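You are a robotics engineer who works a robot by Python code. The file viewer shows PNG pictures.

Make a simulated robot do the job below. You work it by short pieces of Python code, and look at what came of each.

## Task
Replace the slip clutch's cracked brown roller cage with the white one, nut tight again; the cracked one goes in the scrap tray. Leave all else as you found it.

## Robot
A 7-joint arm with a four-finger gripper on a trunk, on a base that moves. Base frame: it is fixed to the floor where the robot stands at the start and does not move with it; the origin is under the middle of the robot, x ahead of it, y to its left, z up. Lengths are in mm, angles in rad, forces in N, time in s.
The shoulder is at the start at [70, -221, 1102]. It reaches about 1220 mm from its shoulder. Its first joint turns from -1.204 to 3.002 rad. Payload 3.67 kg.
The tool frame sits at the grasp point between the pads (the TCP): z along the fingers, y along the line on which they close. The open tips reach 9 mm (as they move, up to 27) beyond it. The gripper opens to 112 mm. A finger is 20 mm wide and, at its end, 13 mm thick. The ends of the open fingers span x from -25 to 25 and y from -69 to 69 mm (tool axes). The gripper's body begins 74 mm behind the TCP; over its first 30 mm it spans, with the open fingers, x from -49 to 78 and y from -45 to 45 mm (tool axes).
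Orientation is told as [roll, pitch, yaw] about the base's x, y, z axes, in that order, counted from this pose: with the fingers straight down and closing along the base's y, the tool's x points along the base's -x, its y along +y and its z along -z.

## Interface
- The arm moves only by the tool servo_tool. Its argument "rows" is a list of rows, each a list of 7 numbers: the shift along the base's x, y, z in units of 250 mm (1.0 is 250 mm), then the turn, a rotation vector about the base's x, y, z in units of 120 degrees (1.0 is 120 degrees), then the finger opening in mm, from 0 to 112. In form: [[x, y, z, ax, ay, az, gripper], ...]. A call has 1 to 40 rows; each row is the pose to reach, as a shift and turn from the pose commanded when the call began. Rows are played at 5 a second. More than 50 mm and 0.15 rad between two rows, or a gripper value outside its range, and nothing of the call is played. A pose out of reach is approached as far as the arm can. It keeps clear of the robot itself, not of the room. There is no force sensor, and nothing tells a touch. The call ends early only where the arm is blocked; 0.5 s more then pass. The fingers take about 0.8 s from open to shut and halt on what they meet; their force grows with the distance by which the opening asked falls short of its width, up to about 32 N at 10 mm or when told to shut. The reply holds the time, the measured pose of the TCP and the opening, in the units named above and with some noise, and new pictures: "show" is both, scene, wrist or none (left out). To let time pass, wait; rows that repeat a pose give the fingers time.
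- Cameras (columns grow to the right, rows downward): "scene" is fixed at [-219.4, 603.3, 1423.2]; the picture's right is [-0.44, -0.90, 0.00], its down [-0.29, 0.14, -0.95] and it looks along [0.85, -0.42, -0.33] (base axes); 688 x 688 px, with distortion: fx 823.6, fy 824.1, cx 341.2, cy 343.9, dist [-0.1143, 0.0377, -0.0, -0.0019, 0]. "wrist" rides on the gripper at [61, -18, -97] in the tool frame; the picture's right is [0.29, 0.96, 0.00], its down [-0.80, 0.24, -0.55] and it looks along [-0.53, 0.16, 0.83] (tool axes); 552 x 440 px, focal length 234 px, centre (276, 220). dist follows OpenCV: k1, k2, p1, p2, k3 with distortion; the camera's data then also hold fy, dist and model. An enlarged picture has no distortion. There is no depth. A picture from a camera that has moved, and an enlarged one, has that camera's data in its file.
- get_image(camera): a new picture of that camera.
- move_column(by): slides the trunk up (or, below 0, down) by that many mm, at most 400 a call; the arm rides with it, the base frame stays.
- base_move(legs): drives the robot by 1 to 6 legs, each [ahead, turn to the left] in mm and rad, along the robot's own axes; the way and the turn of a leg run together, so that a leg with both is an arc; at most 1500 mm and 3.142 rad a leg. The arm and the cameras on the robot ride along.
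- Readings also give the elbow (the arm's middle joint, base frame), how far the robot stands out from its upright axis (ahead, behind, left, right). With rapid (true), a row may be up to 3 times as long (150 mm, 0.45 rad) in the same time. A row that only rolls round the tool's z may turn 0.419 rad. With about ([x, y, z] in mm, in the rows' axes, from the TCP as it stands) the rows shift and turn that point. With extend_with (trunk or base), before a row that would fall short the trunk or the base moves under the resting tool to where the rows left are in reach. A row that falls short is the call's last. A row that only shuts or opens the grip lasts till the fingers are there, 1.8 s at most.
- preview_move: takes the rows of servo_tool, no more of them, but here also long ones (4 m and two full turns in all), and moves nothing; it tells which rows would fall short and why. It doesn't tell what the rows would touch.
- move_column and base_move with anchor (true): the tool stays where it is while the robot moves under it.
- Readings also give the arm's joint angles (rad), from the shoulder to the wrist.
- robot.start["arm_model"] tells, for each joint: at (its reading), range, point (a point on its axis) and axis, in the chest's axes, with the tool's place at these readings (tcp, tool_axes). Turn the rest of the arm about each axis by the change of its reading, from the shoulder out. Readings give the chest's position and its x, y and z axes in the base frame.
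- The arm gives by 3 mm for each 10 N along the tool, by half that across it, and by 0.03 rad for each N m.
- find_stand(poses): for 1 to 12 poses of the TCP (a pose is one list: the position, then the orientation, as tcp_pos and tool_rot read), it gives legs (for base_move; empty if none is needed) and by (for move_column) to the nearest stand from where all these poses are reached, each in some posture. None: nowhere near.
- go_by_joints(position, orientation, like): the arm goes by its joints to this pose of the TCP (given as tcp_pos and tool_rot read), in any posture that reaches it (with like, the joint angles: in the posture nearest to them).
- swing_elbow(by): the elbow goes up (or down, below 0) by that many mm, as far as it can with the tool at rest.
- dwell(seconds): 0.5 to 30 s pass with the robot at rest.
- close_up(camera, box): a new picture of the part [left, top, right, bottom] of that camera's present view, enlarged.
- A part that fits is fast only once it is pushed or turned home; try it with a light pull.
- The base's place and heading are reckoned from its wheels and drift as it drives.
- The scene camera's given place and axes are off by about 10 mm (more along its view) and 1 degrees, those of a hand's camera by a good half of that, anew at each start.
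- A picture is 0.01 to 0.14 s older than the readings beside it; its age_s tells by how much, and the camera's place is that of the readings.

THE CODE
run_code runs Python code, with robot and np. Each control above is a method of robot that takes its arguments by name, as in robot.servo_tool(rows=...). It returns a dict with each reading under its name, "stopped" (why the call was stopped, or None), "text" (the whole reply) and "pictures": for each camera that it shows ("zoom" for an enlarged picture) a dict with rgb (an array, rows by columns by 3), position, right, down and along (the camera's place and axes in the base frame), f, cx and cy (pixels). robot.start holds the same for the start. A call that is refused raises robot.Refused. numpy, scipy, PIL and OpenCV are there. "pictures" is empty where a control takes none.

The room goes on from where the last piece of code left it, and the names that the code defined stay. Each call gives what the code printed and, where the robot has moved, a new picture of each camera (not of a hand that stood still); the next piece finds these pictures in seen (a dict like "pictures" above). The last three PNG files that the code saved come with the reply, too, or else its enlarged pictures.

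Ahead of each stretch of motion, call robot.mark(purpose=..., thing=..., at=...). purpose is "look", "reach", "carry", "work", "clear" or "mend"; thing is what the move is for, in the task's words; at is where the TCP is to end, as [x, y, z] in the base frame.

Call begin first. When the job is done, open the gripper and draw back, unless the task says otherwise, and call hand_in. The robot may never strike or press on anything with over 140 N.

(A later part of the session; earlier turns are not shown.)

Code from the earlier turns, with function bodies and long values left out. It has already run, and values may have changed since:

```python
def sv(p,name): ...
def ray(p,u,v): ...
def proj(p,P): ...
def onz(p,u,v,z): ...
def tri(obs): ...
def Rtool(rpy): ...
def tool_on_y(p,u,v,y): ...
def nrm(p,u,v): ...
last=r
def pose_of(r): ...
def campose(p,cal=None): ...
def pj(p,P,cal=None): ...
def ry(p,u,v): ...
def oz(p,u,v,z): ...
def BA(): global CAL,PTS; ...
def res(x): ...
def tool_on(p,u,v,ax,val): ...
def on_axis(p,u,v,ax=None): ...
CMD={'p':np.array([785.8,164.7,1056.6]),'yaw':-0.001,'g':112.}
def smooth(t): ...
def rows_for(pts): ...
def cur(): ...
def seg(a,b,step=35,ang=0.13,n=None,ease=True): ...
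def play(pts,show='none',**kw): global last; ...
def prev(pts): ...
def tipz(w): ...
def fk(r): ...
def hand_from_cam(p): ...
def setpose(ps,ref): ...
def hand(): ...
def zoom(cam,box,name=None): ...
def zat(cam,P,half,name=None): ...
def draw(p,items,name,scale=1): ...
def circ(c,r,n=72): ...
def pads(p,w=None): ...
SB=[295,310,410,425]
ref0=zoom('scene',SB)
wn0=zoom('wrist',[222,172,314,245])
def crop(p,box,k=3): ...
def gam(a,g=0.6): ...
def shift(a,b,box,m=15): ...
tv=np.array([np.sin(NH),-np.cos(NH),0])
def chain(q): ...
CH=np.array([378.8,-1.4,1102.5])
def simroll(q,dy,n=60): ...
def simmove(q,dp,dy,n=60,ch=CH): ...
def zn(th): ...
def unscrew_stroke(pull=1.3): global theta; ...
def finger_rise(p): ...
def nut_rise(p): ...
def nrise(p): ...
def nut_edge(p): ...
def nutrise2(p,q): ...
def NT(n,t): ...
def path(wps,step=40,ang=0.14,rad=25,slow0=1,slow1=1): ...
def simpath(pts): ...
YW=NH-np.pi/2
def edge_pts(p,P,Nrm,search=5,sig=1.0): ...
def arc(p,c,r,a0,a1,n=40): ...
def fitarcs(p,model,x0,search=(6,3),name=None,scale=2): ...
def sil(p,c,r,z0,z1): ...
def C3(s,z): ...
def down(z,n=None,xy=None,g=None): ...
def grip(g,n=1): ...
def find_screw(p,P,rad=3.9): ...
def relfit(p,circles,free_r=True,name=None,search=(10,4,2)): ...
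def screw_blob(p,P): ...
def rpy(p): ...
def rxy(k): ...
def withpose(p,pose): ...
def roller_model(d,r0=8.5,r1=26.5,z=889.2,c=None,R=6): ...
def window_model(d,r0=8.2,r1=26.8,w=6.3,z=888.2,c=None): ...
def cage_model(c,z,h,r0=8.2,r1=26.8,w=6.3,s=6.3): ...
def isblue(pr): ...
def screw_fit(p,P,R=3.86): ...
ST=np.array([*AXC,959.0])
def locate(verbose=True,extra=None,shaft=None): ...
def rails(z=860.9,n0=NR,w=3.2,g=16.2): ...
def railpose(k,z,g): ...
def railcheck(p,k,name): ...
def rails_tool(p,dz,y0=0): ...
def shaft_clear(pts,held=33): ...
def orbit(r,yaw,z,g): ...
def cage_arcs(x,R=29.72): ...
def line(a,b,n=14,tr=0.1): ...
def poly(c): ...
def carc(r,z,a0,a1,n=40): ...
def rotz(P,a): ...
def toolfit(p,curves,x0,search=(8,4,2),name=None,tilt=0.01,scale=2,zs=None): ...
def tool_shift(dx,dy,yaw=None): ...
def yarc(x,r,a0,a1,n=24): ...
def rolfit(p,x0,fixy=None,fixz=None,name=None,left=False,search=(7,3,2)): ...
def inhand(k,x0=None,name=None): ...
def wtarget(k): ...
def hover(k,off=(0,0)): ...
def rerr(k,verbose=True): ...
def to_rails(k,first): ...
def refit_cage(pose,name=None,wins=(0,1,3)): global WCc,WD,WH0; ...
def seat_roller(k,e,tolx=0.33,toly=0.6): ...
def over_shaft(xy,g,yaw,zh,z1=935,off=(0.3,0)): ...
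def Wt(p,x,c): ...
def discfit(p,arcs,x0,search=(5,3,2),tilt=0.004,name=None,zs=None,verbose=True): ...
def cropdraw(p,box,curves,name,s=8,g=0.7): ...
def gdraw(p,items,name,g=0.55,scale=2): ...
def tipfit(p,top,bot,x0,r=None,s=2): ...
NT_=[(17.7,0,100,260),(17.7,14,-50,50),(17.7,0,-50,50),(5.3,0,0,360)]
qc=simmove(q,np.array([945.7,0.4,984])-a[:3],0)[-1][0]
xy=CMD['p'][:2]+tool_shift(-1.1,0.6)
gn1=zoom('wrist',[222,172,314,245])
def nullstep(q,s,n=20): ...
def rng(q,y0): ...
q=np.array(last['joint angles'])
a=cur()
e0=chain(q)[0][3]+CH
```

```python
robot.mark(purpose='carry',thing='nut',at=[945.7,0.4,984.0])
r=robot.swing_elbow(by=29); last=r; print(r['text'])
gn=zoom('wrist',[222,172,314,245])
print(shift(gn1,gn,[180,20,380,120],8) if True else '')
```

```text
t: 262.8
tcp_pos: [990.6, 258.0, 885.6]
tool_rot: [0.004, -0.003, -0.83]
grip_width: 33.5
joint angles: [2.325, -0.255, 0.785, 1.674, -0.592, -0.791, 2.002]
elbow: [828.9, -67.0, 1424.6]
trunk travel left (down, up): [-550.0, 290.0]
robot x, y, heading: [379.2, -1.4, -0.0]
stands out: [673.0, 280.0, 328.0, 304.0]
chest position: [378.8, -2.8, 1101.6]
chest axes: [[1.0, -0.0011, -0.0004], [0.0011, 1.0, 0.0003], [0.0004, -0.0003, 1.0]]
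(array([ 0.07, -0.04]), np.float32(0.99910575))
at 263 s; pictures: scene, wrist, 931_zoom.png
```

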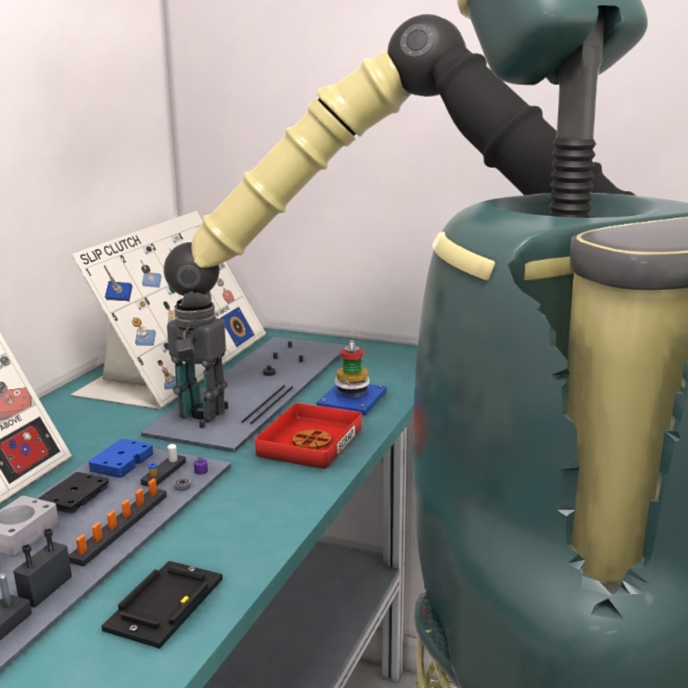

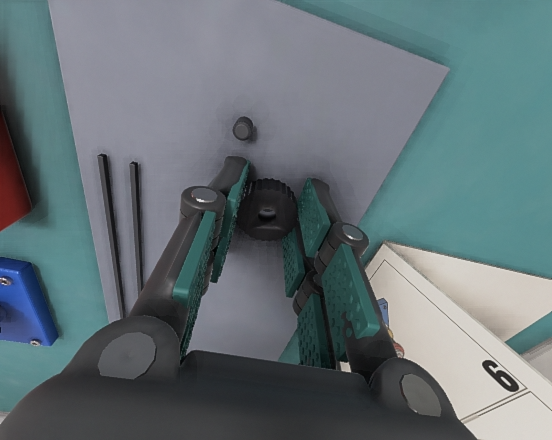

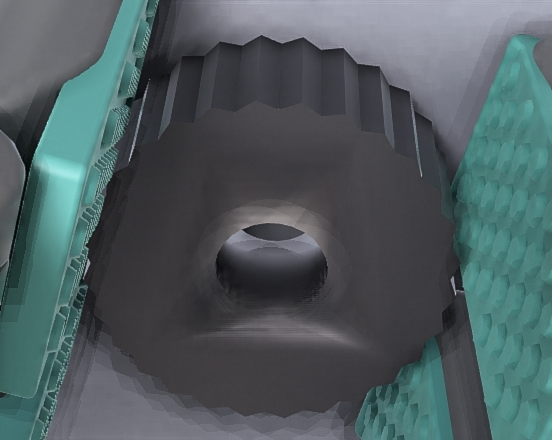

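```python
r=over_shaft(CMD['p'][:2].copy(),20,YW,994.5,z1=940,off=(-0.3,0.3))
pose=locate(); st=pose[1].T@(ST-pose[0]); print('shaft top in tool',st)
gn2=zoom('wrist',[222,172,314,245])
gdraw(gn2,[(Wt(gn2,[-0.6,0.15,16.4,0,0,0],carc(*a)),(255,0,255)) for a in NT_]+[(Wt(gn2,[*st,0,0,0],carc(3.9,0,0,360)),(0,255,0))],'a.png')
ps=zoom('scene',SB,'b.png')
print(rng(np.array(last['joint angles']),YW)[:2])
```

```text
sim rows 16 max elbow t 721 q end [ 2.6   0.19  0.67  2.12 -0.68 -0.8   1.88] j7 1.87 2.0
t 266.2 cmd [945.4    0.7  994.5   -0.83  20.  ] tcp [944.0, 0.5, 992.9] err [-1.4 -0.2 -1.6] rot [0.002, -0.003, -0.833] grip 33.5 j [2.602, 0.19, 0.665, 2.115, -0.675, -0.798, 1.868]
   screwL [ 6.13 -4.06] 72 0.04
   screwF [ 5.36 -4.24] 69 0.07
located [944.39  -0.46 992.18] minus cmd [-1.01 -1.16 -2.32] rpy [   4.2    -0.71 -831.66] n 2 res 0.13
shaft top in tool [-0.22  1.27 33.19]
(-2.28, 1.17)
at 266 s; pictures: scene, wrist, a.png, b.png
```

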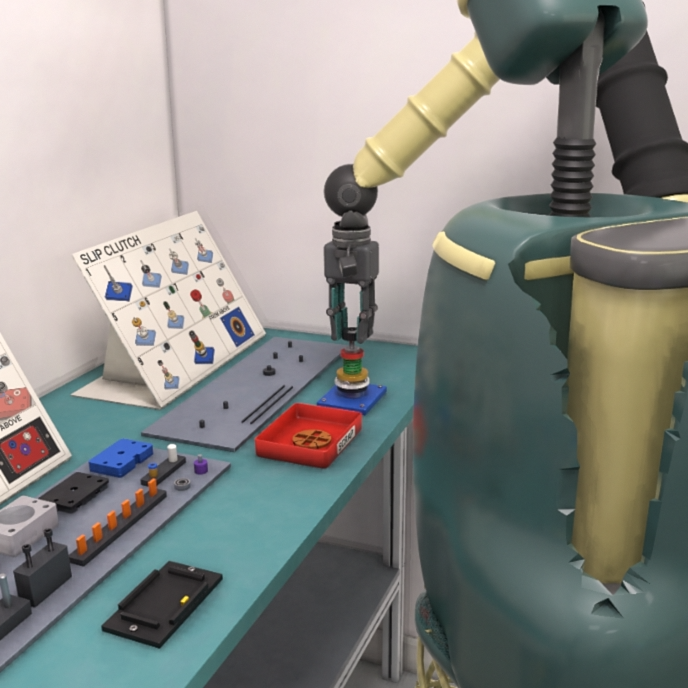

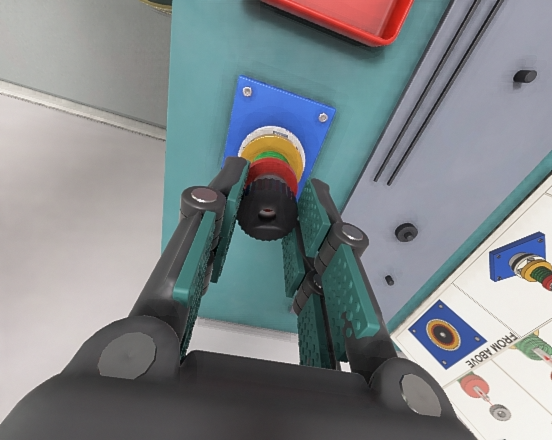

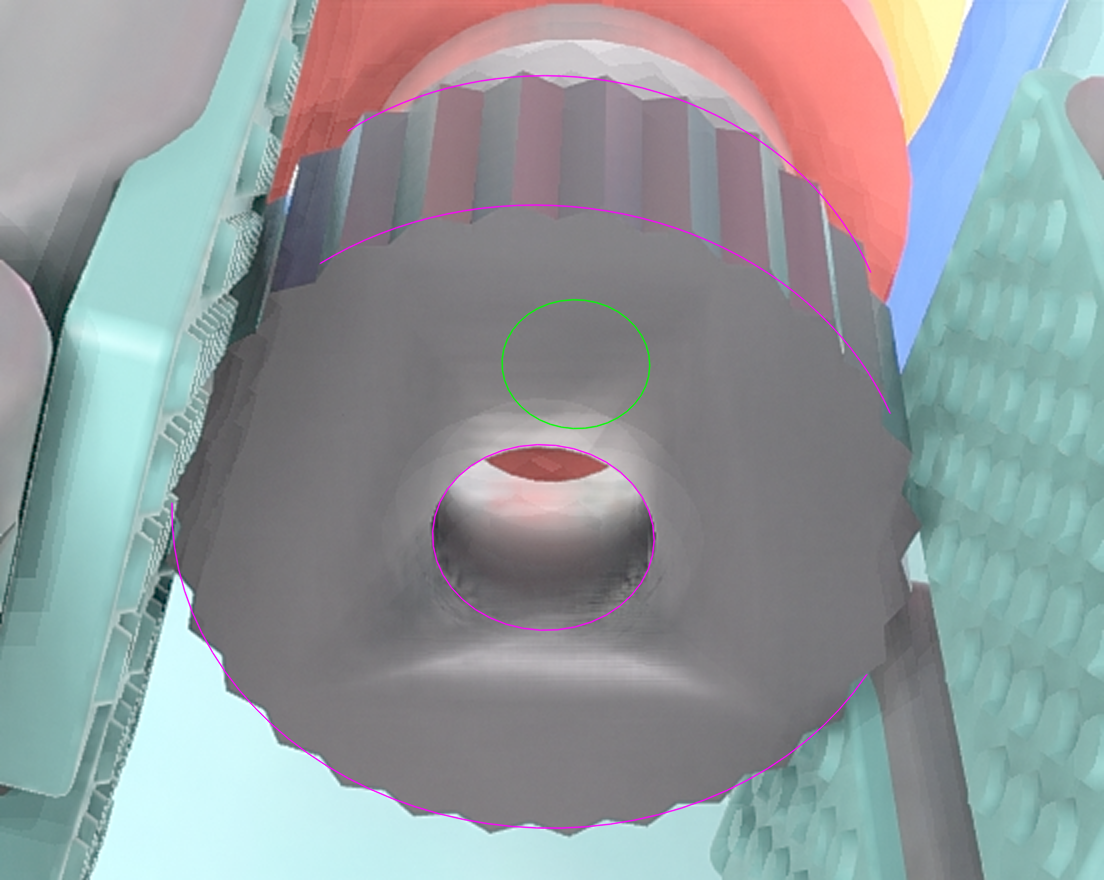

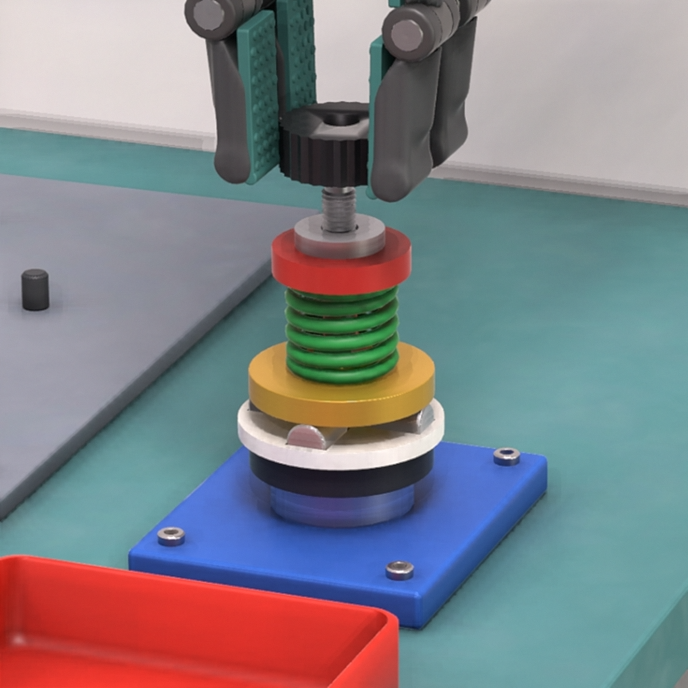

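```python
xy=CMD['p'][:2]+tool_shift(0.3,0.9)
r=play(path([[*xy,992.3,YW,20]],slow0=2,slow1=2))
pose=locate(); st=pose[1].T@(ST-pose[0]); print('shaft top in tool',st)
gn2=zoom('wrist',[222,172,314,245])
gdraw(gn2,[(Wt(gn2,[-0.55,0.2,16.3,0,0,0],carc(*a)),(255,0,255)) for a in NT_]+[(Wt(gn2,[*st,0,0,0],carc(3.9,0,0,360)),(0,255,0))],'a.png')
ps=zoom('scene',SB,'b.png')
```

```text
t 267.0 cmd [945.86   1.53 992.3   -0.83  20.  ] tcp [945.8, 1.7, 991.2] err [-0.06  0.17 -1.1 ] rot [0.004, -0.003, -0.833] grip 33.5 j [2.599, 0.188, 0.663, 2.114, -0.675, -0.796, 1.868]
   screwL [-2.79 -6.29] 72 0.04
   screwF [-4.16 -6.7 ] 71 0.04
located [945.66   1.09 991.08] minus cmd [-0.2  -0.44 -1.22] rpy [   2.57   -0.62 -831.46] n 2 res 0.1
shaft top in tool [-0.52 -0.66 32.08]
at 267 s; pictures: scene, wrist, a.png, b.png
```

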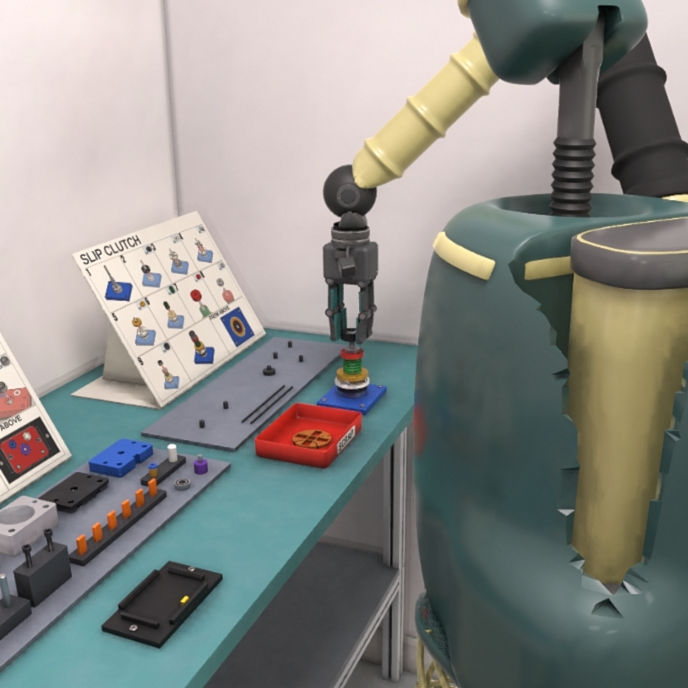

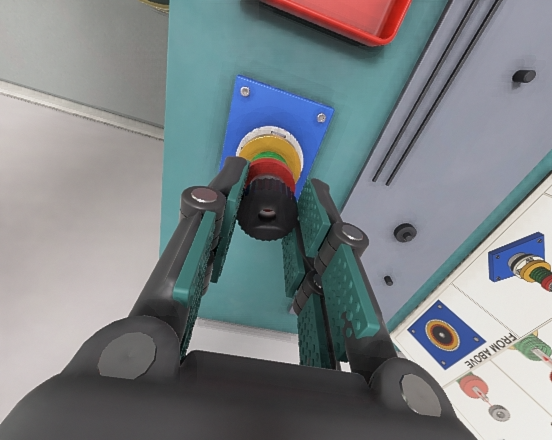

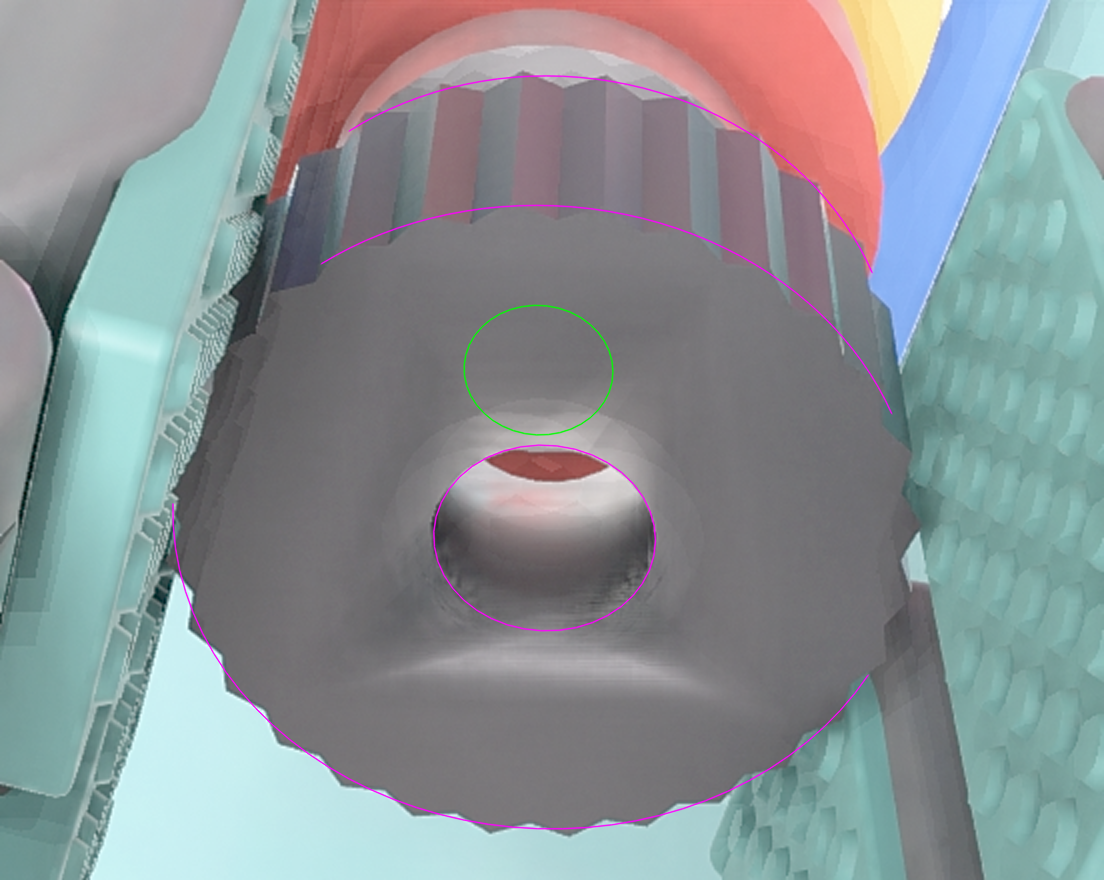

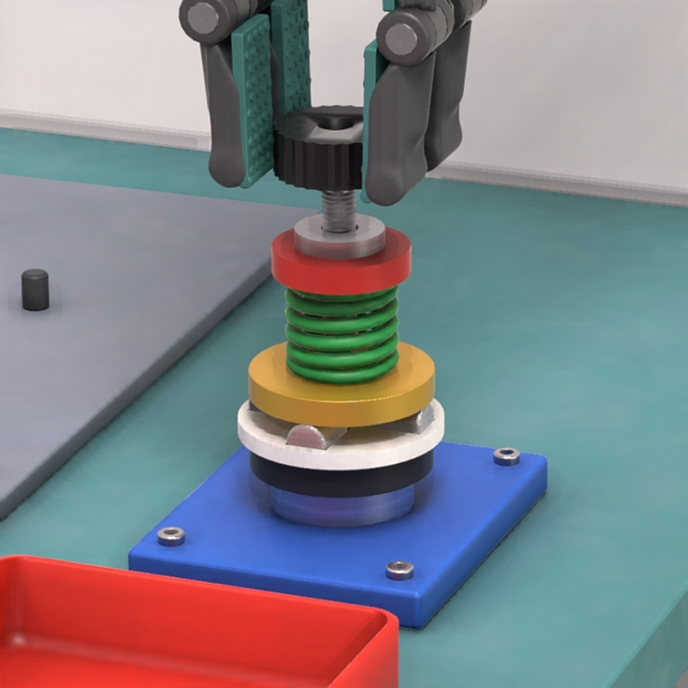

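```python
xy=CMD['p'][:2]+tool_shift(0.0,-0.5)
r=play(path([[*xy,991.3,YW,20],[*xy,986,YW,20]],rad=0.5,slow0=2,slow1=2.5))
pose=locate(); st=pose[1].T@(ST-pose[0]); print('shaft top in tool',st)
gn3=zoom('wrist',[222,172,314,245])
print(shift(gn2,gn3,[200,180,350,330],8),shift(gn2,gn3,[200,30,350,110],8))
gdraw(gn3,[(Wt(gn3,[-0.55,0.2,16.3,0,0,0],carc(*a)),(255,0,255)) for a in NT_]+[(Wt(gn3,[*st,0,0,0],carc(3.9,0,0,360)),(0,255,0))],'a.png')
ps=zoom('scene',SB,'b.png')
```

```text
t 267.9 cmd [945.49   1.19 986.    -0.83  20.  ] tcp [945.5, 0.9, 987.1] err [ 0.01 -0.29  1.1 ] rot [0.003, -0.005, -0.831] grip 33.5 j [2.594, 0.182, 0.656, 2.117, -0.681, -0.782, 1.869]
   screwL [-7.56 -7.29] 72 0.0
   screwF [-7.19 -6.43] 72 0.02
located [945.45   0.53 985.27] minus cmd [-0.04 -0.66 -0.73] rpy [   4.58   -4.82 -830.62] n 2 res 0.29
shaft top in tool [-0.14 -0.16 26.27]
(array([-0.02,  0.11]), np.float32(0.9165429)) (array([-0.12,  0.32]), np.float32(0.89471436))
at 268 s; pictures: scene, wrist, a.png, b.png
```

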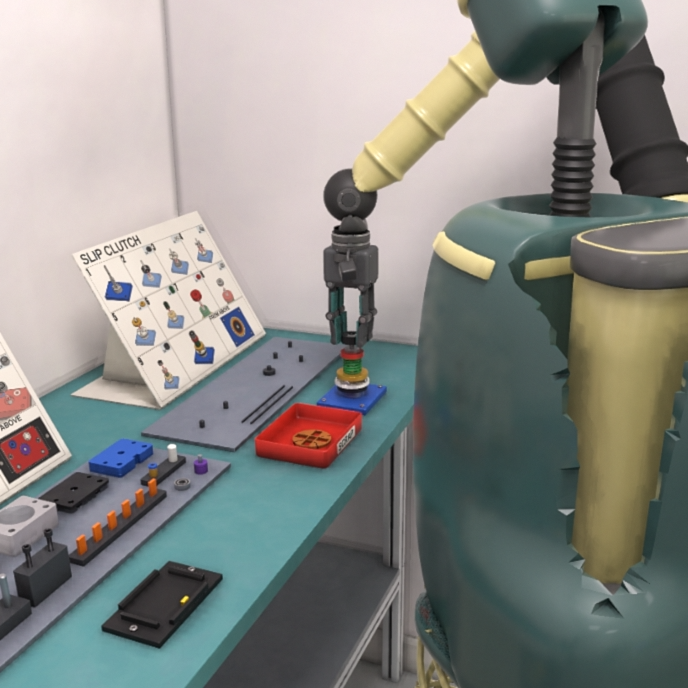

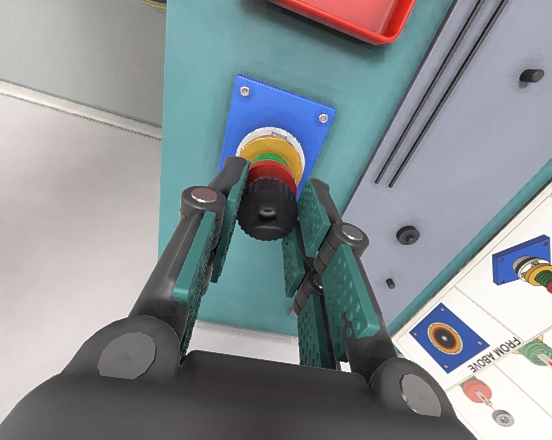

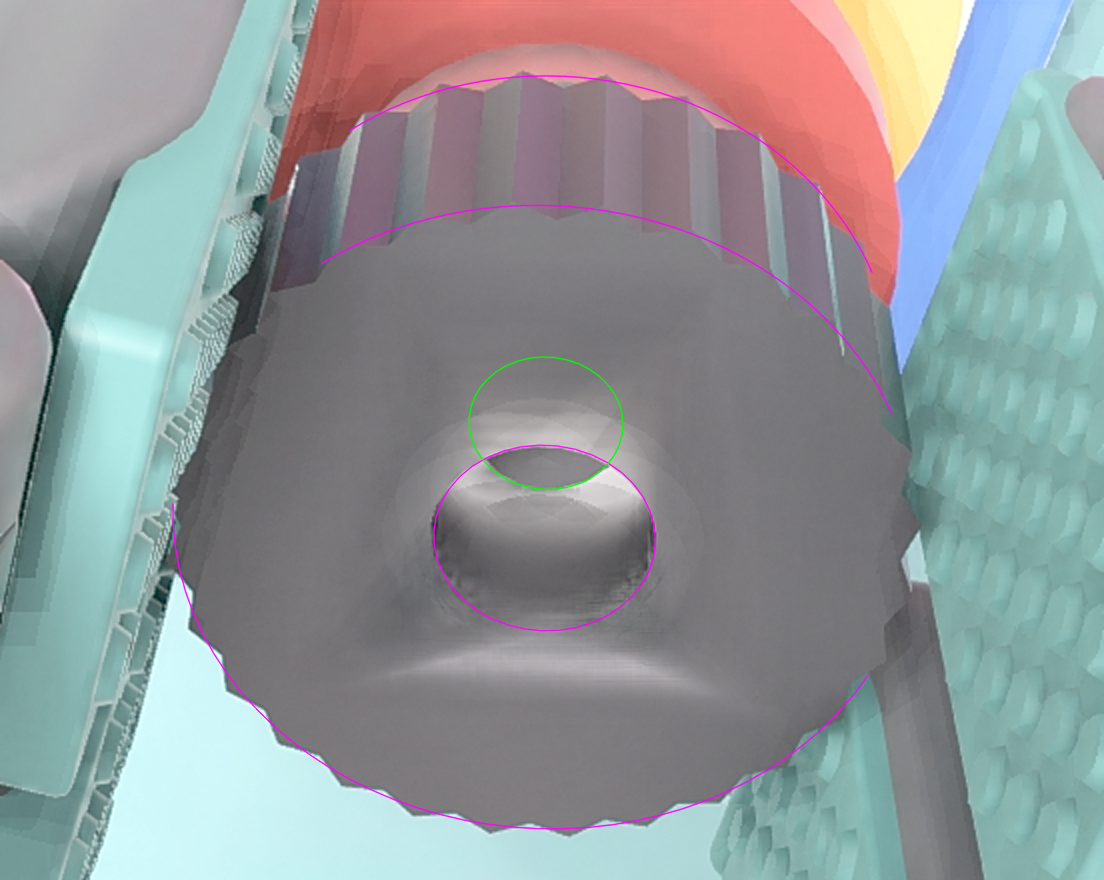

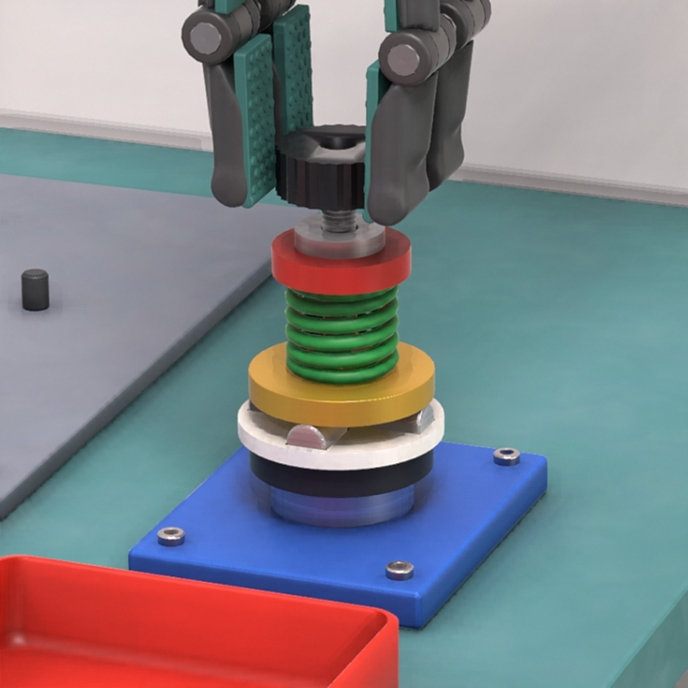

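```python
robot.mark(purpose='work',thing='nut',at=[945.7,0.4,977.0])
r=play(path([[945.6,0.9,981.8,YW,20]],slow0=2,slow1=2.5))
pose=locate(); print('nut bottom',pose[0][2]-30.3)
gn4=zoom('wrist',[222,172,314,245]); print(shift(gn3,gn4,[200,30,350,110],8),shift(gn3,gn4,[150,330,350,430],8))
s0=zoom('scene',SB,'b.png')
Y0,Y1=1.17,-2.28
b=np.array([945.7,0.5,981.4,Y1,20])
pts=seg(cur(),b,ang=0.3); simpath(pts)
r=play(pts)
s1=zoom('scene',SB,'c.png'); sv(ref0,'a.png')
print(last['text'])
```

```text
t 268.7 cmd [945.6    0.9  981.8   -0.83  20.  ] tcp [946.5, 1.4, 980.6] err [ 0.9  0.5 -1.2] rot [0.003, -0.004, -0.832] grip 33.5 j [2.59, 0.176, 0.653, 2.119, -0.682, -0.773, 1.873]
   screwL [ 1.51 -2.12] 72 0.02
   screwF [ 1.11 -1.2 ] 71 0.06
located [945.8    0.53 980.69] minus cmd [ 0.2  -0.37 -1.11] rpy [   3.18   -4.55 -830.96] n 2 res 0.32
nut bottom 950.3929286160844
(array([0.35, 0.8 ]), np.float32(0.71803296)) (array([-0.96,  0.27]), np.float32(0.99590737))
sim rows 8 max elbow t 711 q end [ 2.75 -0.1   0.44  2.11 -0.14 -0.64  2.84] j7 1.92 2.84
t 270.6 cmd [945.7    0.5  981.4   -2.28  20.  ] tcp [945.9, 0.3, 980.1] err [ 0.2 -0.2 -1.3] rot [0.003, 0.001, -2.281] grip 33.6 j [2.763, -0.122, 0.421, 2.117, -0.082, -0.63, 2.784]
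t: 270.6
tcp_pos: [945.9, 0.3, 980.1]
tool_rot: [0.003, 0.001, -2.281]
grip_width: 33.6
joint angles: [2.763, -0.122, 0.421, 2.117, -0.082, -0.63, 2.784]
elbow: [670.4, -147.2, 1566.9]
joints allow a turn about the tool's z of: [0.349, -6.283]
trunk travel left (down, up): [-550.0, 290.0]
robot x, y, heading: [379.1, -1.4, -0.0]
stands out: [637.0, 280.0, 300.0, 300.0]
chest position: [378.7, -3.0, 1101.9]
chest axes: [[1.0, -0.0012, -0.0004], [0.0012, 1.0, 0.0005], [0.0004, -0.0005, 1.0]]
at 271 s; pictures: scene, wrist, b.png, c.png, a.png
```

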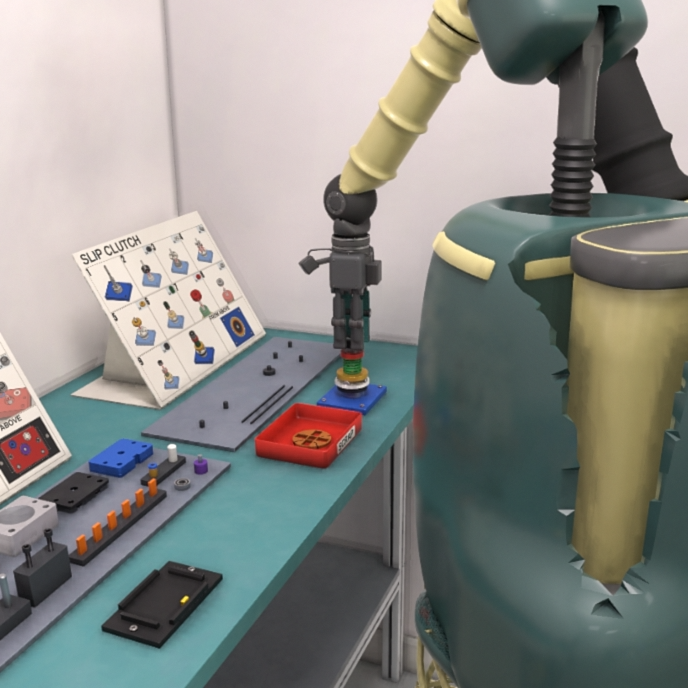

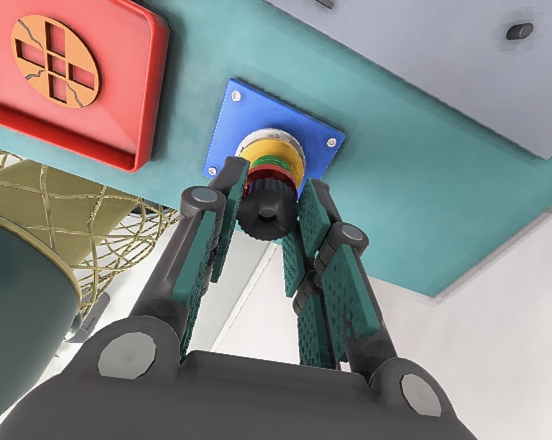

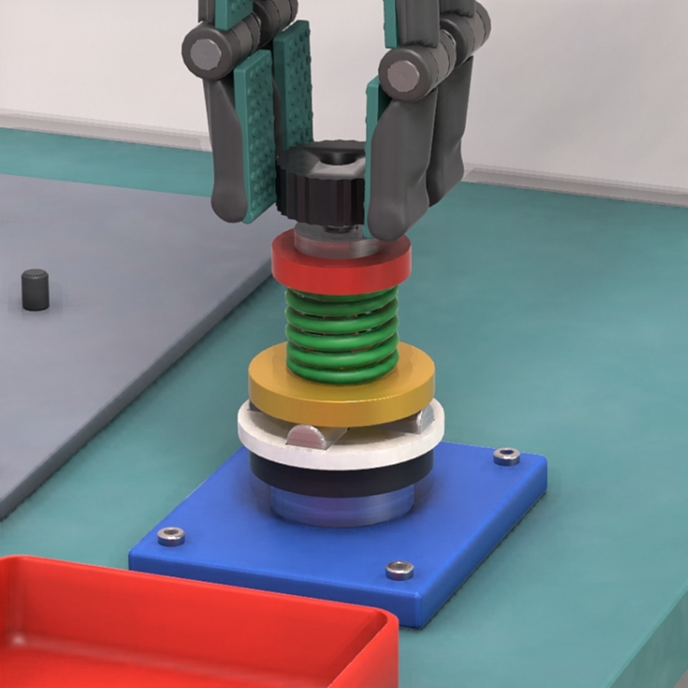

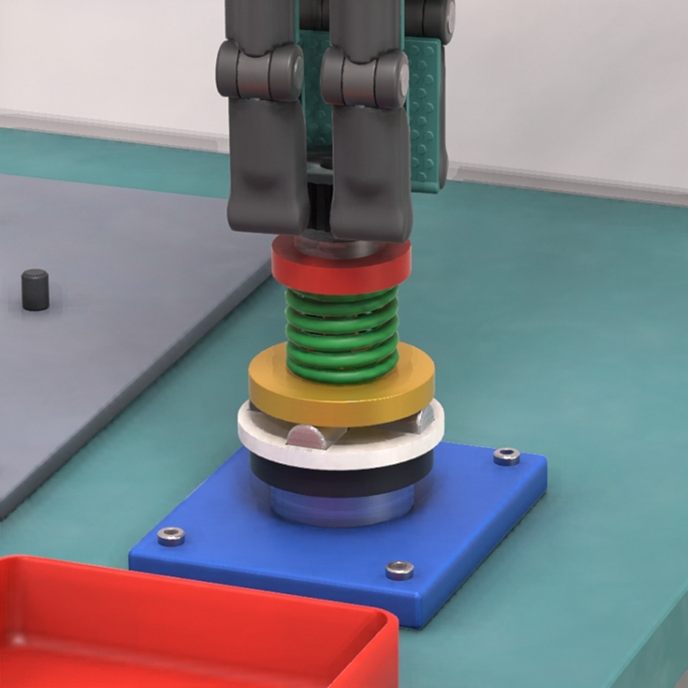

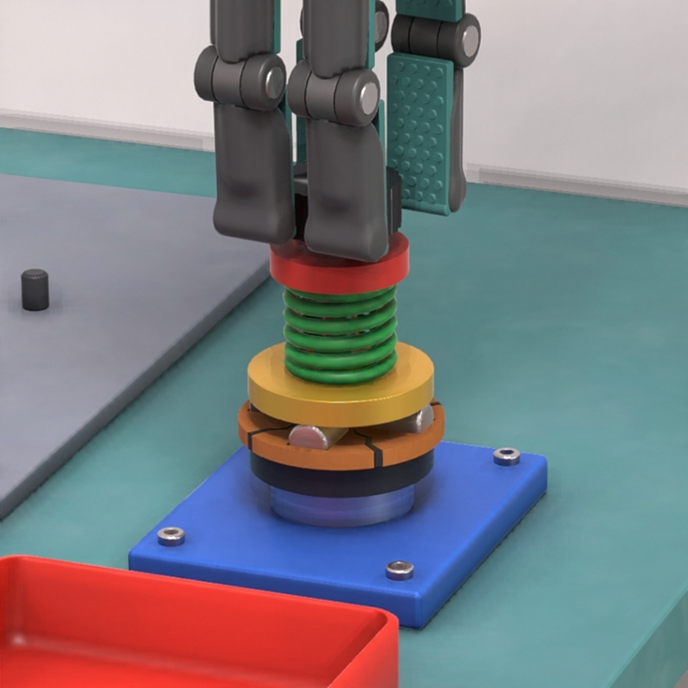

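```python
pose=locate(); st=pose[1].T@(ST-pose[0]); print('shaft top in tool',st,'nut bottom',pose[0][2]-30.3)
gn5=zoom('wrist',[222,172,314,245]); print(shift(gn4,gn5,[200,30,350,110],8),shift(gn4,gn5,[150,330,350,430],8))
gdraw(gn5,[(Wt(gn5,[-0.55,0.2,16.3,0,0,0],carc(*a)),(255,0,255)) for a in NT_]+[(Wt(gn5,[*st,0,0,0],carc(3.9,0,0,360)),(0,255,0))],'a.png')
gdraw(gn4,[],'b.png'); gdraw(wn0,[],'c.png')
```

```text
screwL [-12.03  -8.62] 61 0.07
   screwF [-9.98 -3.6 ] 58 0.12
   screw4 [-7.15 -5.32] 50 0.12
located [945.47  -0.33 978.95] minus cmd [-0.23 -0.83 -2.45] rpy [    2.4      1.8  -2281.28] n 3 res 1.32
shaft top in tool [ 0.52 -0.36 19.95] nut bottom 948.6465749087195
(array([-0.13,  8.  ]), np.float32(0.116065264)) (array([ 0.07, -0.87]), np.float32(0.9485787))
at 271 s; pictures: a.png, b.png, c.png
```

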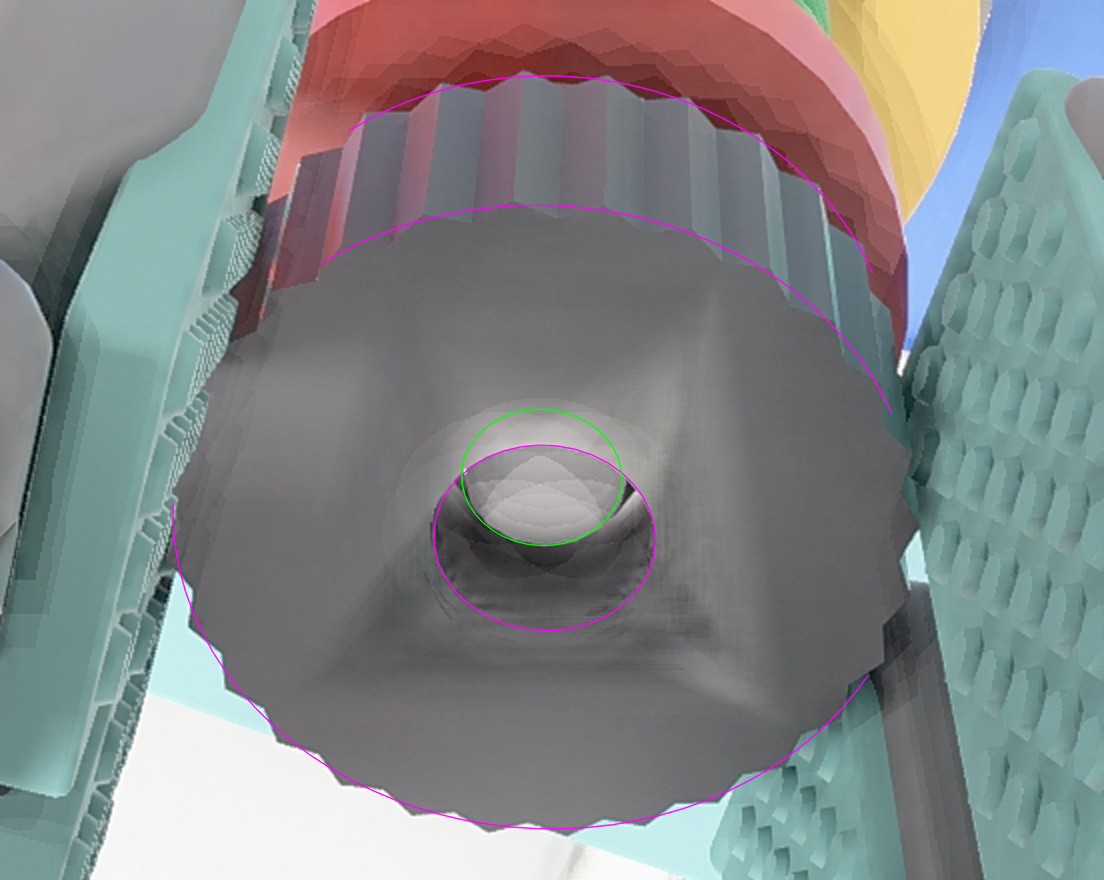

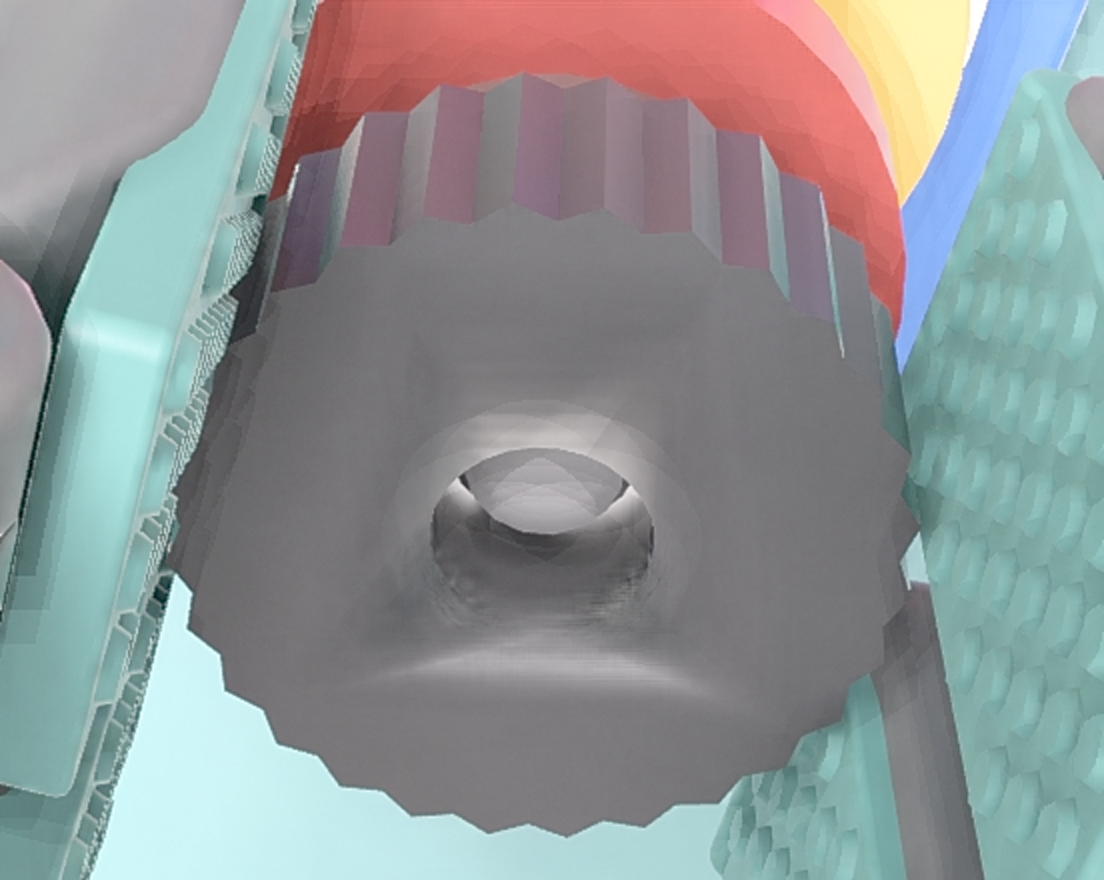

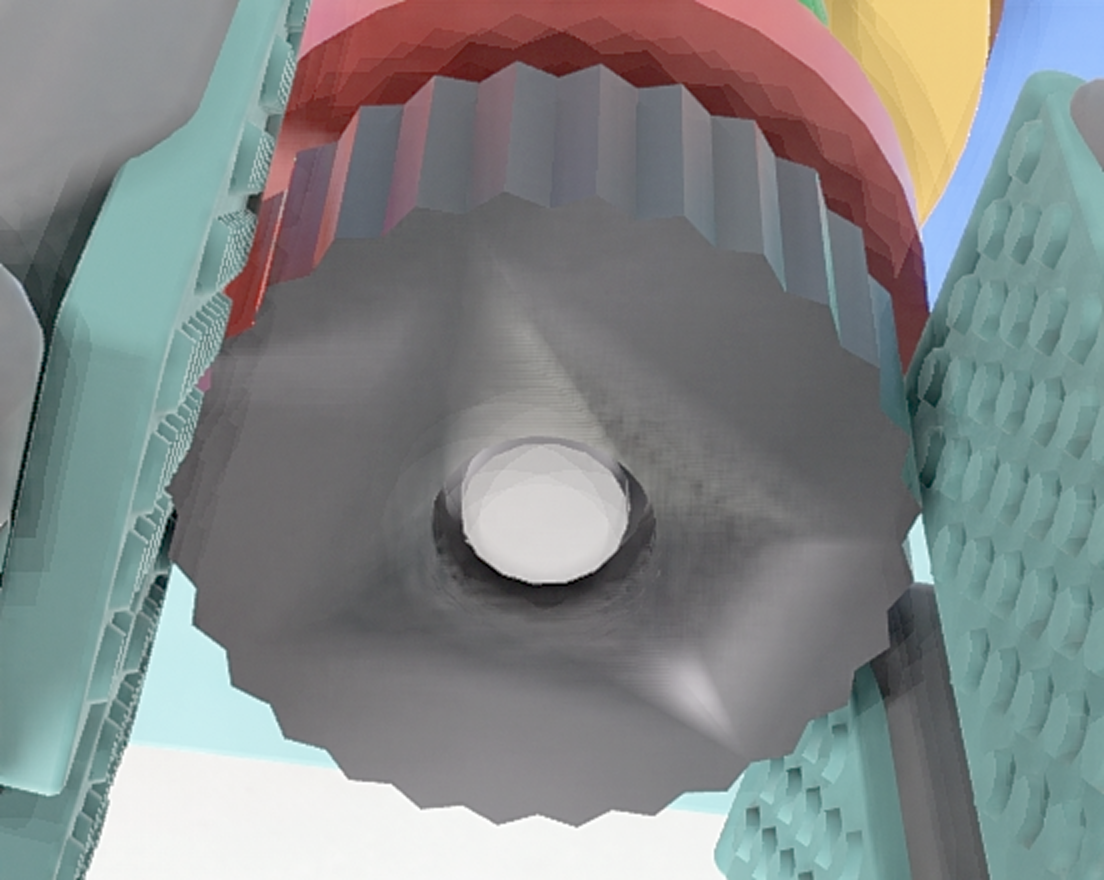

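```python
r=play(grip(46))
w_open=zoom('wrist',[222,172,314,245]); gdraw(w_open,[],'a.png')
b=np.array([945.7,0.4,981.3,Y0,46])
pts=seg(cur(),b,ang=0.41); simpath(pts)
r=play(pts); print(np.array(last['elbow'])@tv)
w2=zoom('wrist',[222,172,314,245]); gdraw(w2,[],'b.png')
s2=zoom('scene',SB,'c.png')
```

```text
t 271.3 cmd [945.7    0.5  981.4   -2.28  46.  ] tcp [946.5, 2.2, 979.8] err [ 0.8  1.7 -1.6] rot [0.003, 0.003, -2.283] grip 46.4 j [2.765, -0.124, 0.421, 2.115, -0.082, -0.632, 2.786]
sim rows 13 max elbow t 861 q end [ 2.31  0.44  0.98  2.1  -1.04 -1.08  0.17] j7 0.17 2.75
t 274.3 cmd [945.7    0.4  981.3    1.17  46.  ] tcp [946.7, 0.6, 980.9] err [ 1.   0.2 -0.4] rot [0.001, -0.002, 1.169] grip 46.4 j [2.318, 0.426, 0.969, 2.117, -1.056, -1.068, 0.175]
852.0246177766388
at 274 s; pictures: scene, wrist, a.png, b.png, c.png
```

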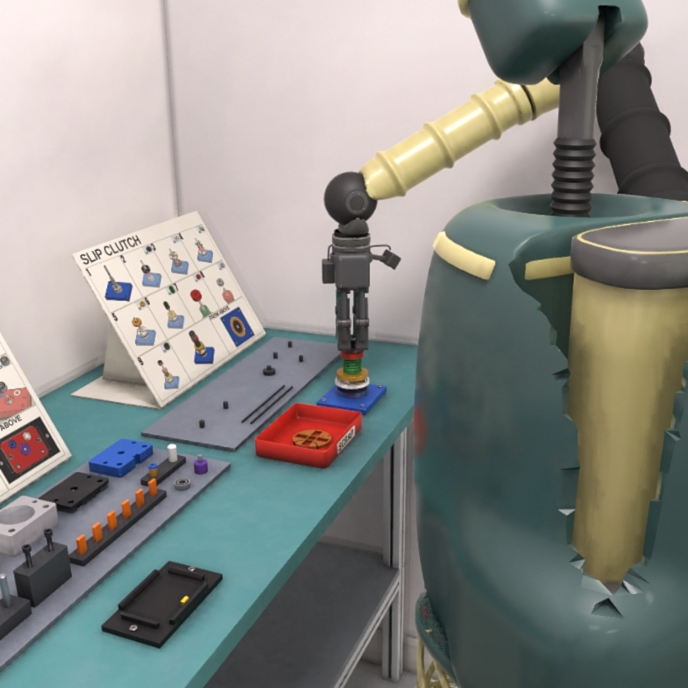

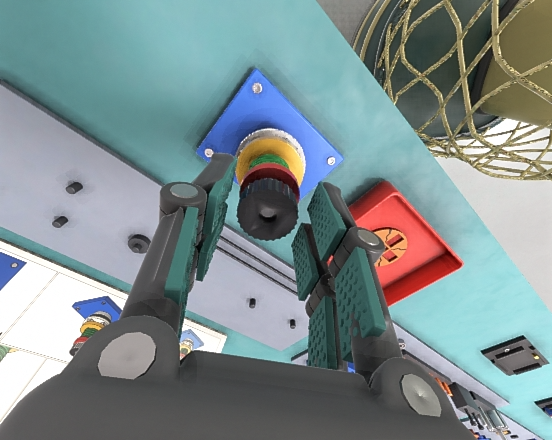

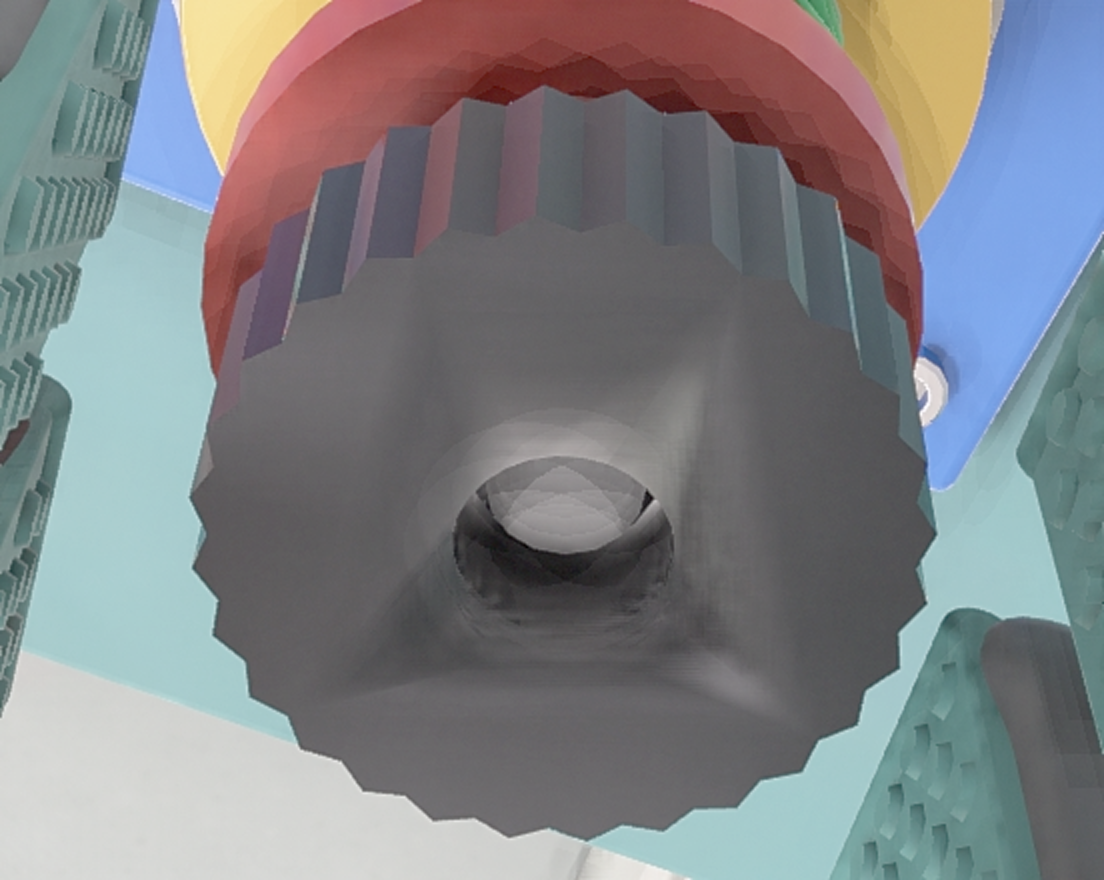

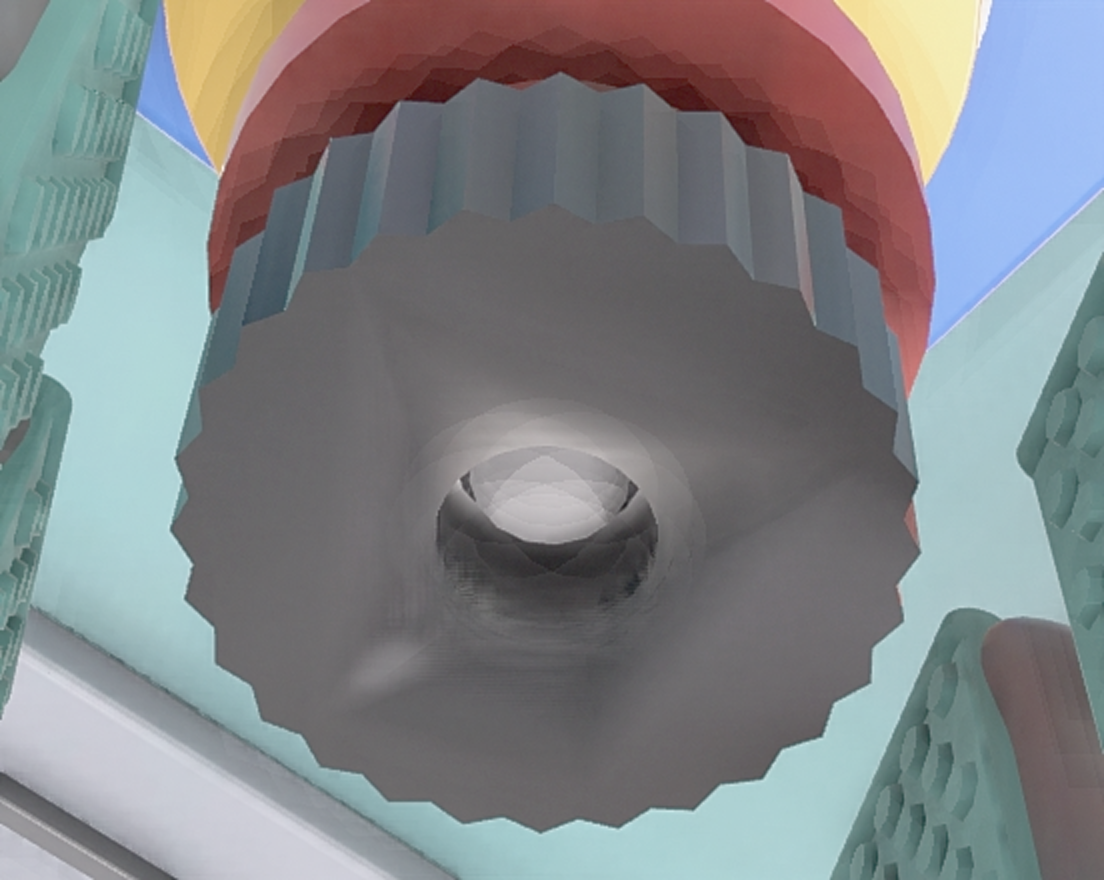

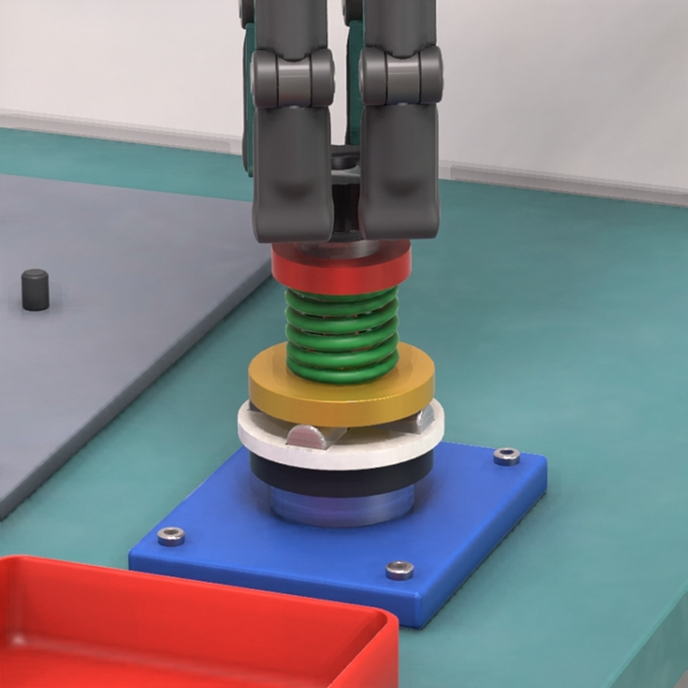

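```python
Y1=-2.4
def lens(p):
    g=p['rgb'].astype(float).mean(2); return g
def stroke(y1=None,pre=0.25):
    y1=Y1 if y1 is None else y1
    r=play(grip(20))
    a=cur(); b=a.copy(); b[3]=y1; b[2]=a[2]-1.5*(a[3]-y1)/2/np.pi-pre
    r=play(seg(a,b,ang=0.41)); return r
def windback(z,y0):
    r=play(grip(46))
    b=np.array([945.7,0.4,z,y0,46]); pts=seg(cur(),b,ang=0.41)
    assert simpath(pts)<876
    r=play(pts); print('elbow t',round(np.array(last['elbow'])@tv)); return r
r=stroke()
w3=zoom('wrist',[222,172,314,245]); gdraw(w3,[],'a.png')
s3=zoom('scene',SB,'b.png')
```

```text
t 274.8 cmd [945.7    0.4  981.3    1.17  20.  ] tcp [946.9, 0.6, 980.9] err [ 1.2  0.2 -0.4] rot [0.001, -0.002, 1.17] grip 33.9 j [2.318, 0.428, 0.969, 2.117, -1.056, -1.068, 0.175]
t 277.9 cmd [945.7   0.4 980.2  -2.4  20. ] tcp [945.9, 0.8, 979.8] err [ 0.2  0.4 -0.4] rot [0.002, 0.0, -2.4] grip 33.9 j [2.77, -0.14, 0.408, 2.117, -0.045, -0.628, 2.864]
at 278 s; pictures: scene, wrist, a.png, b.png
```

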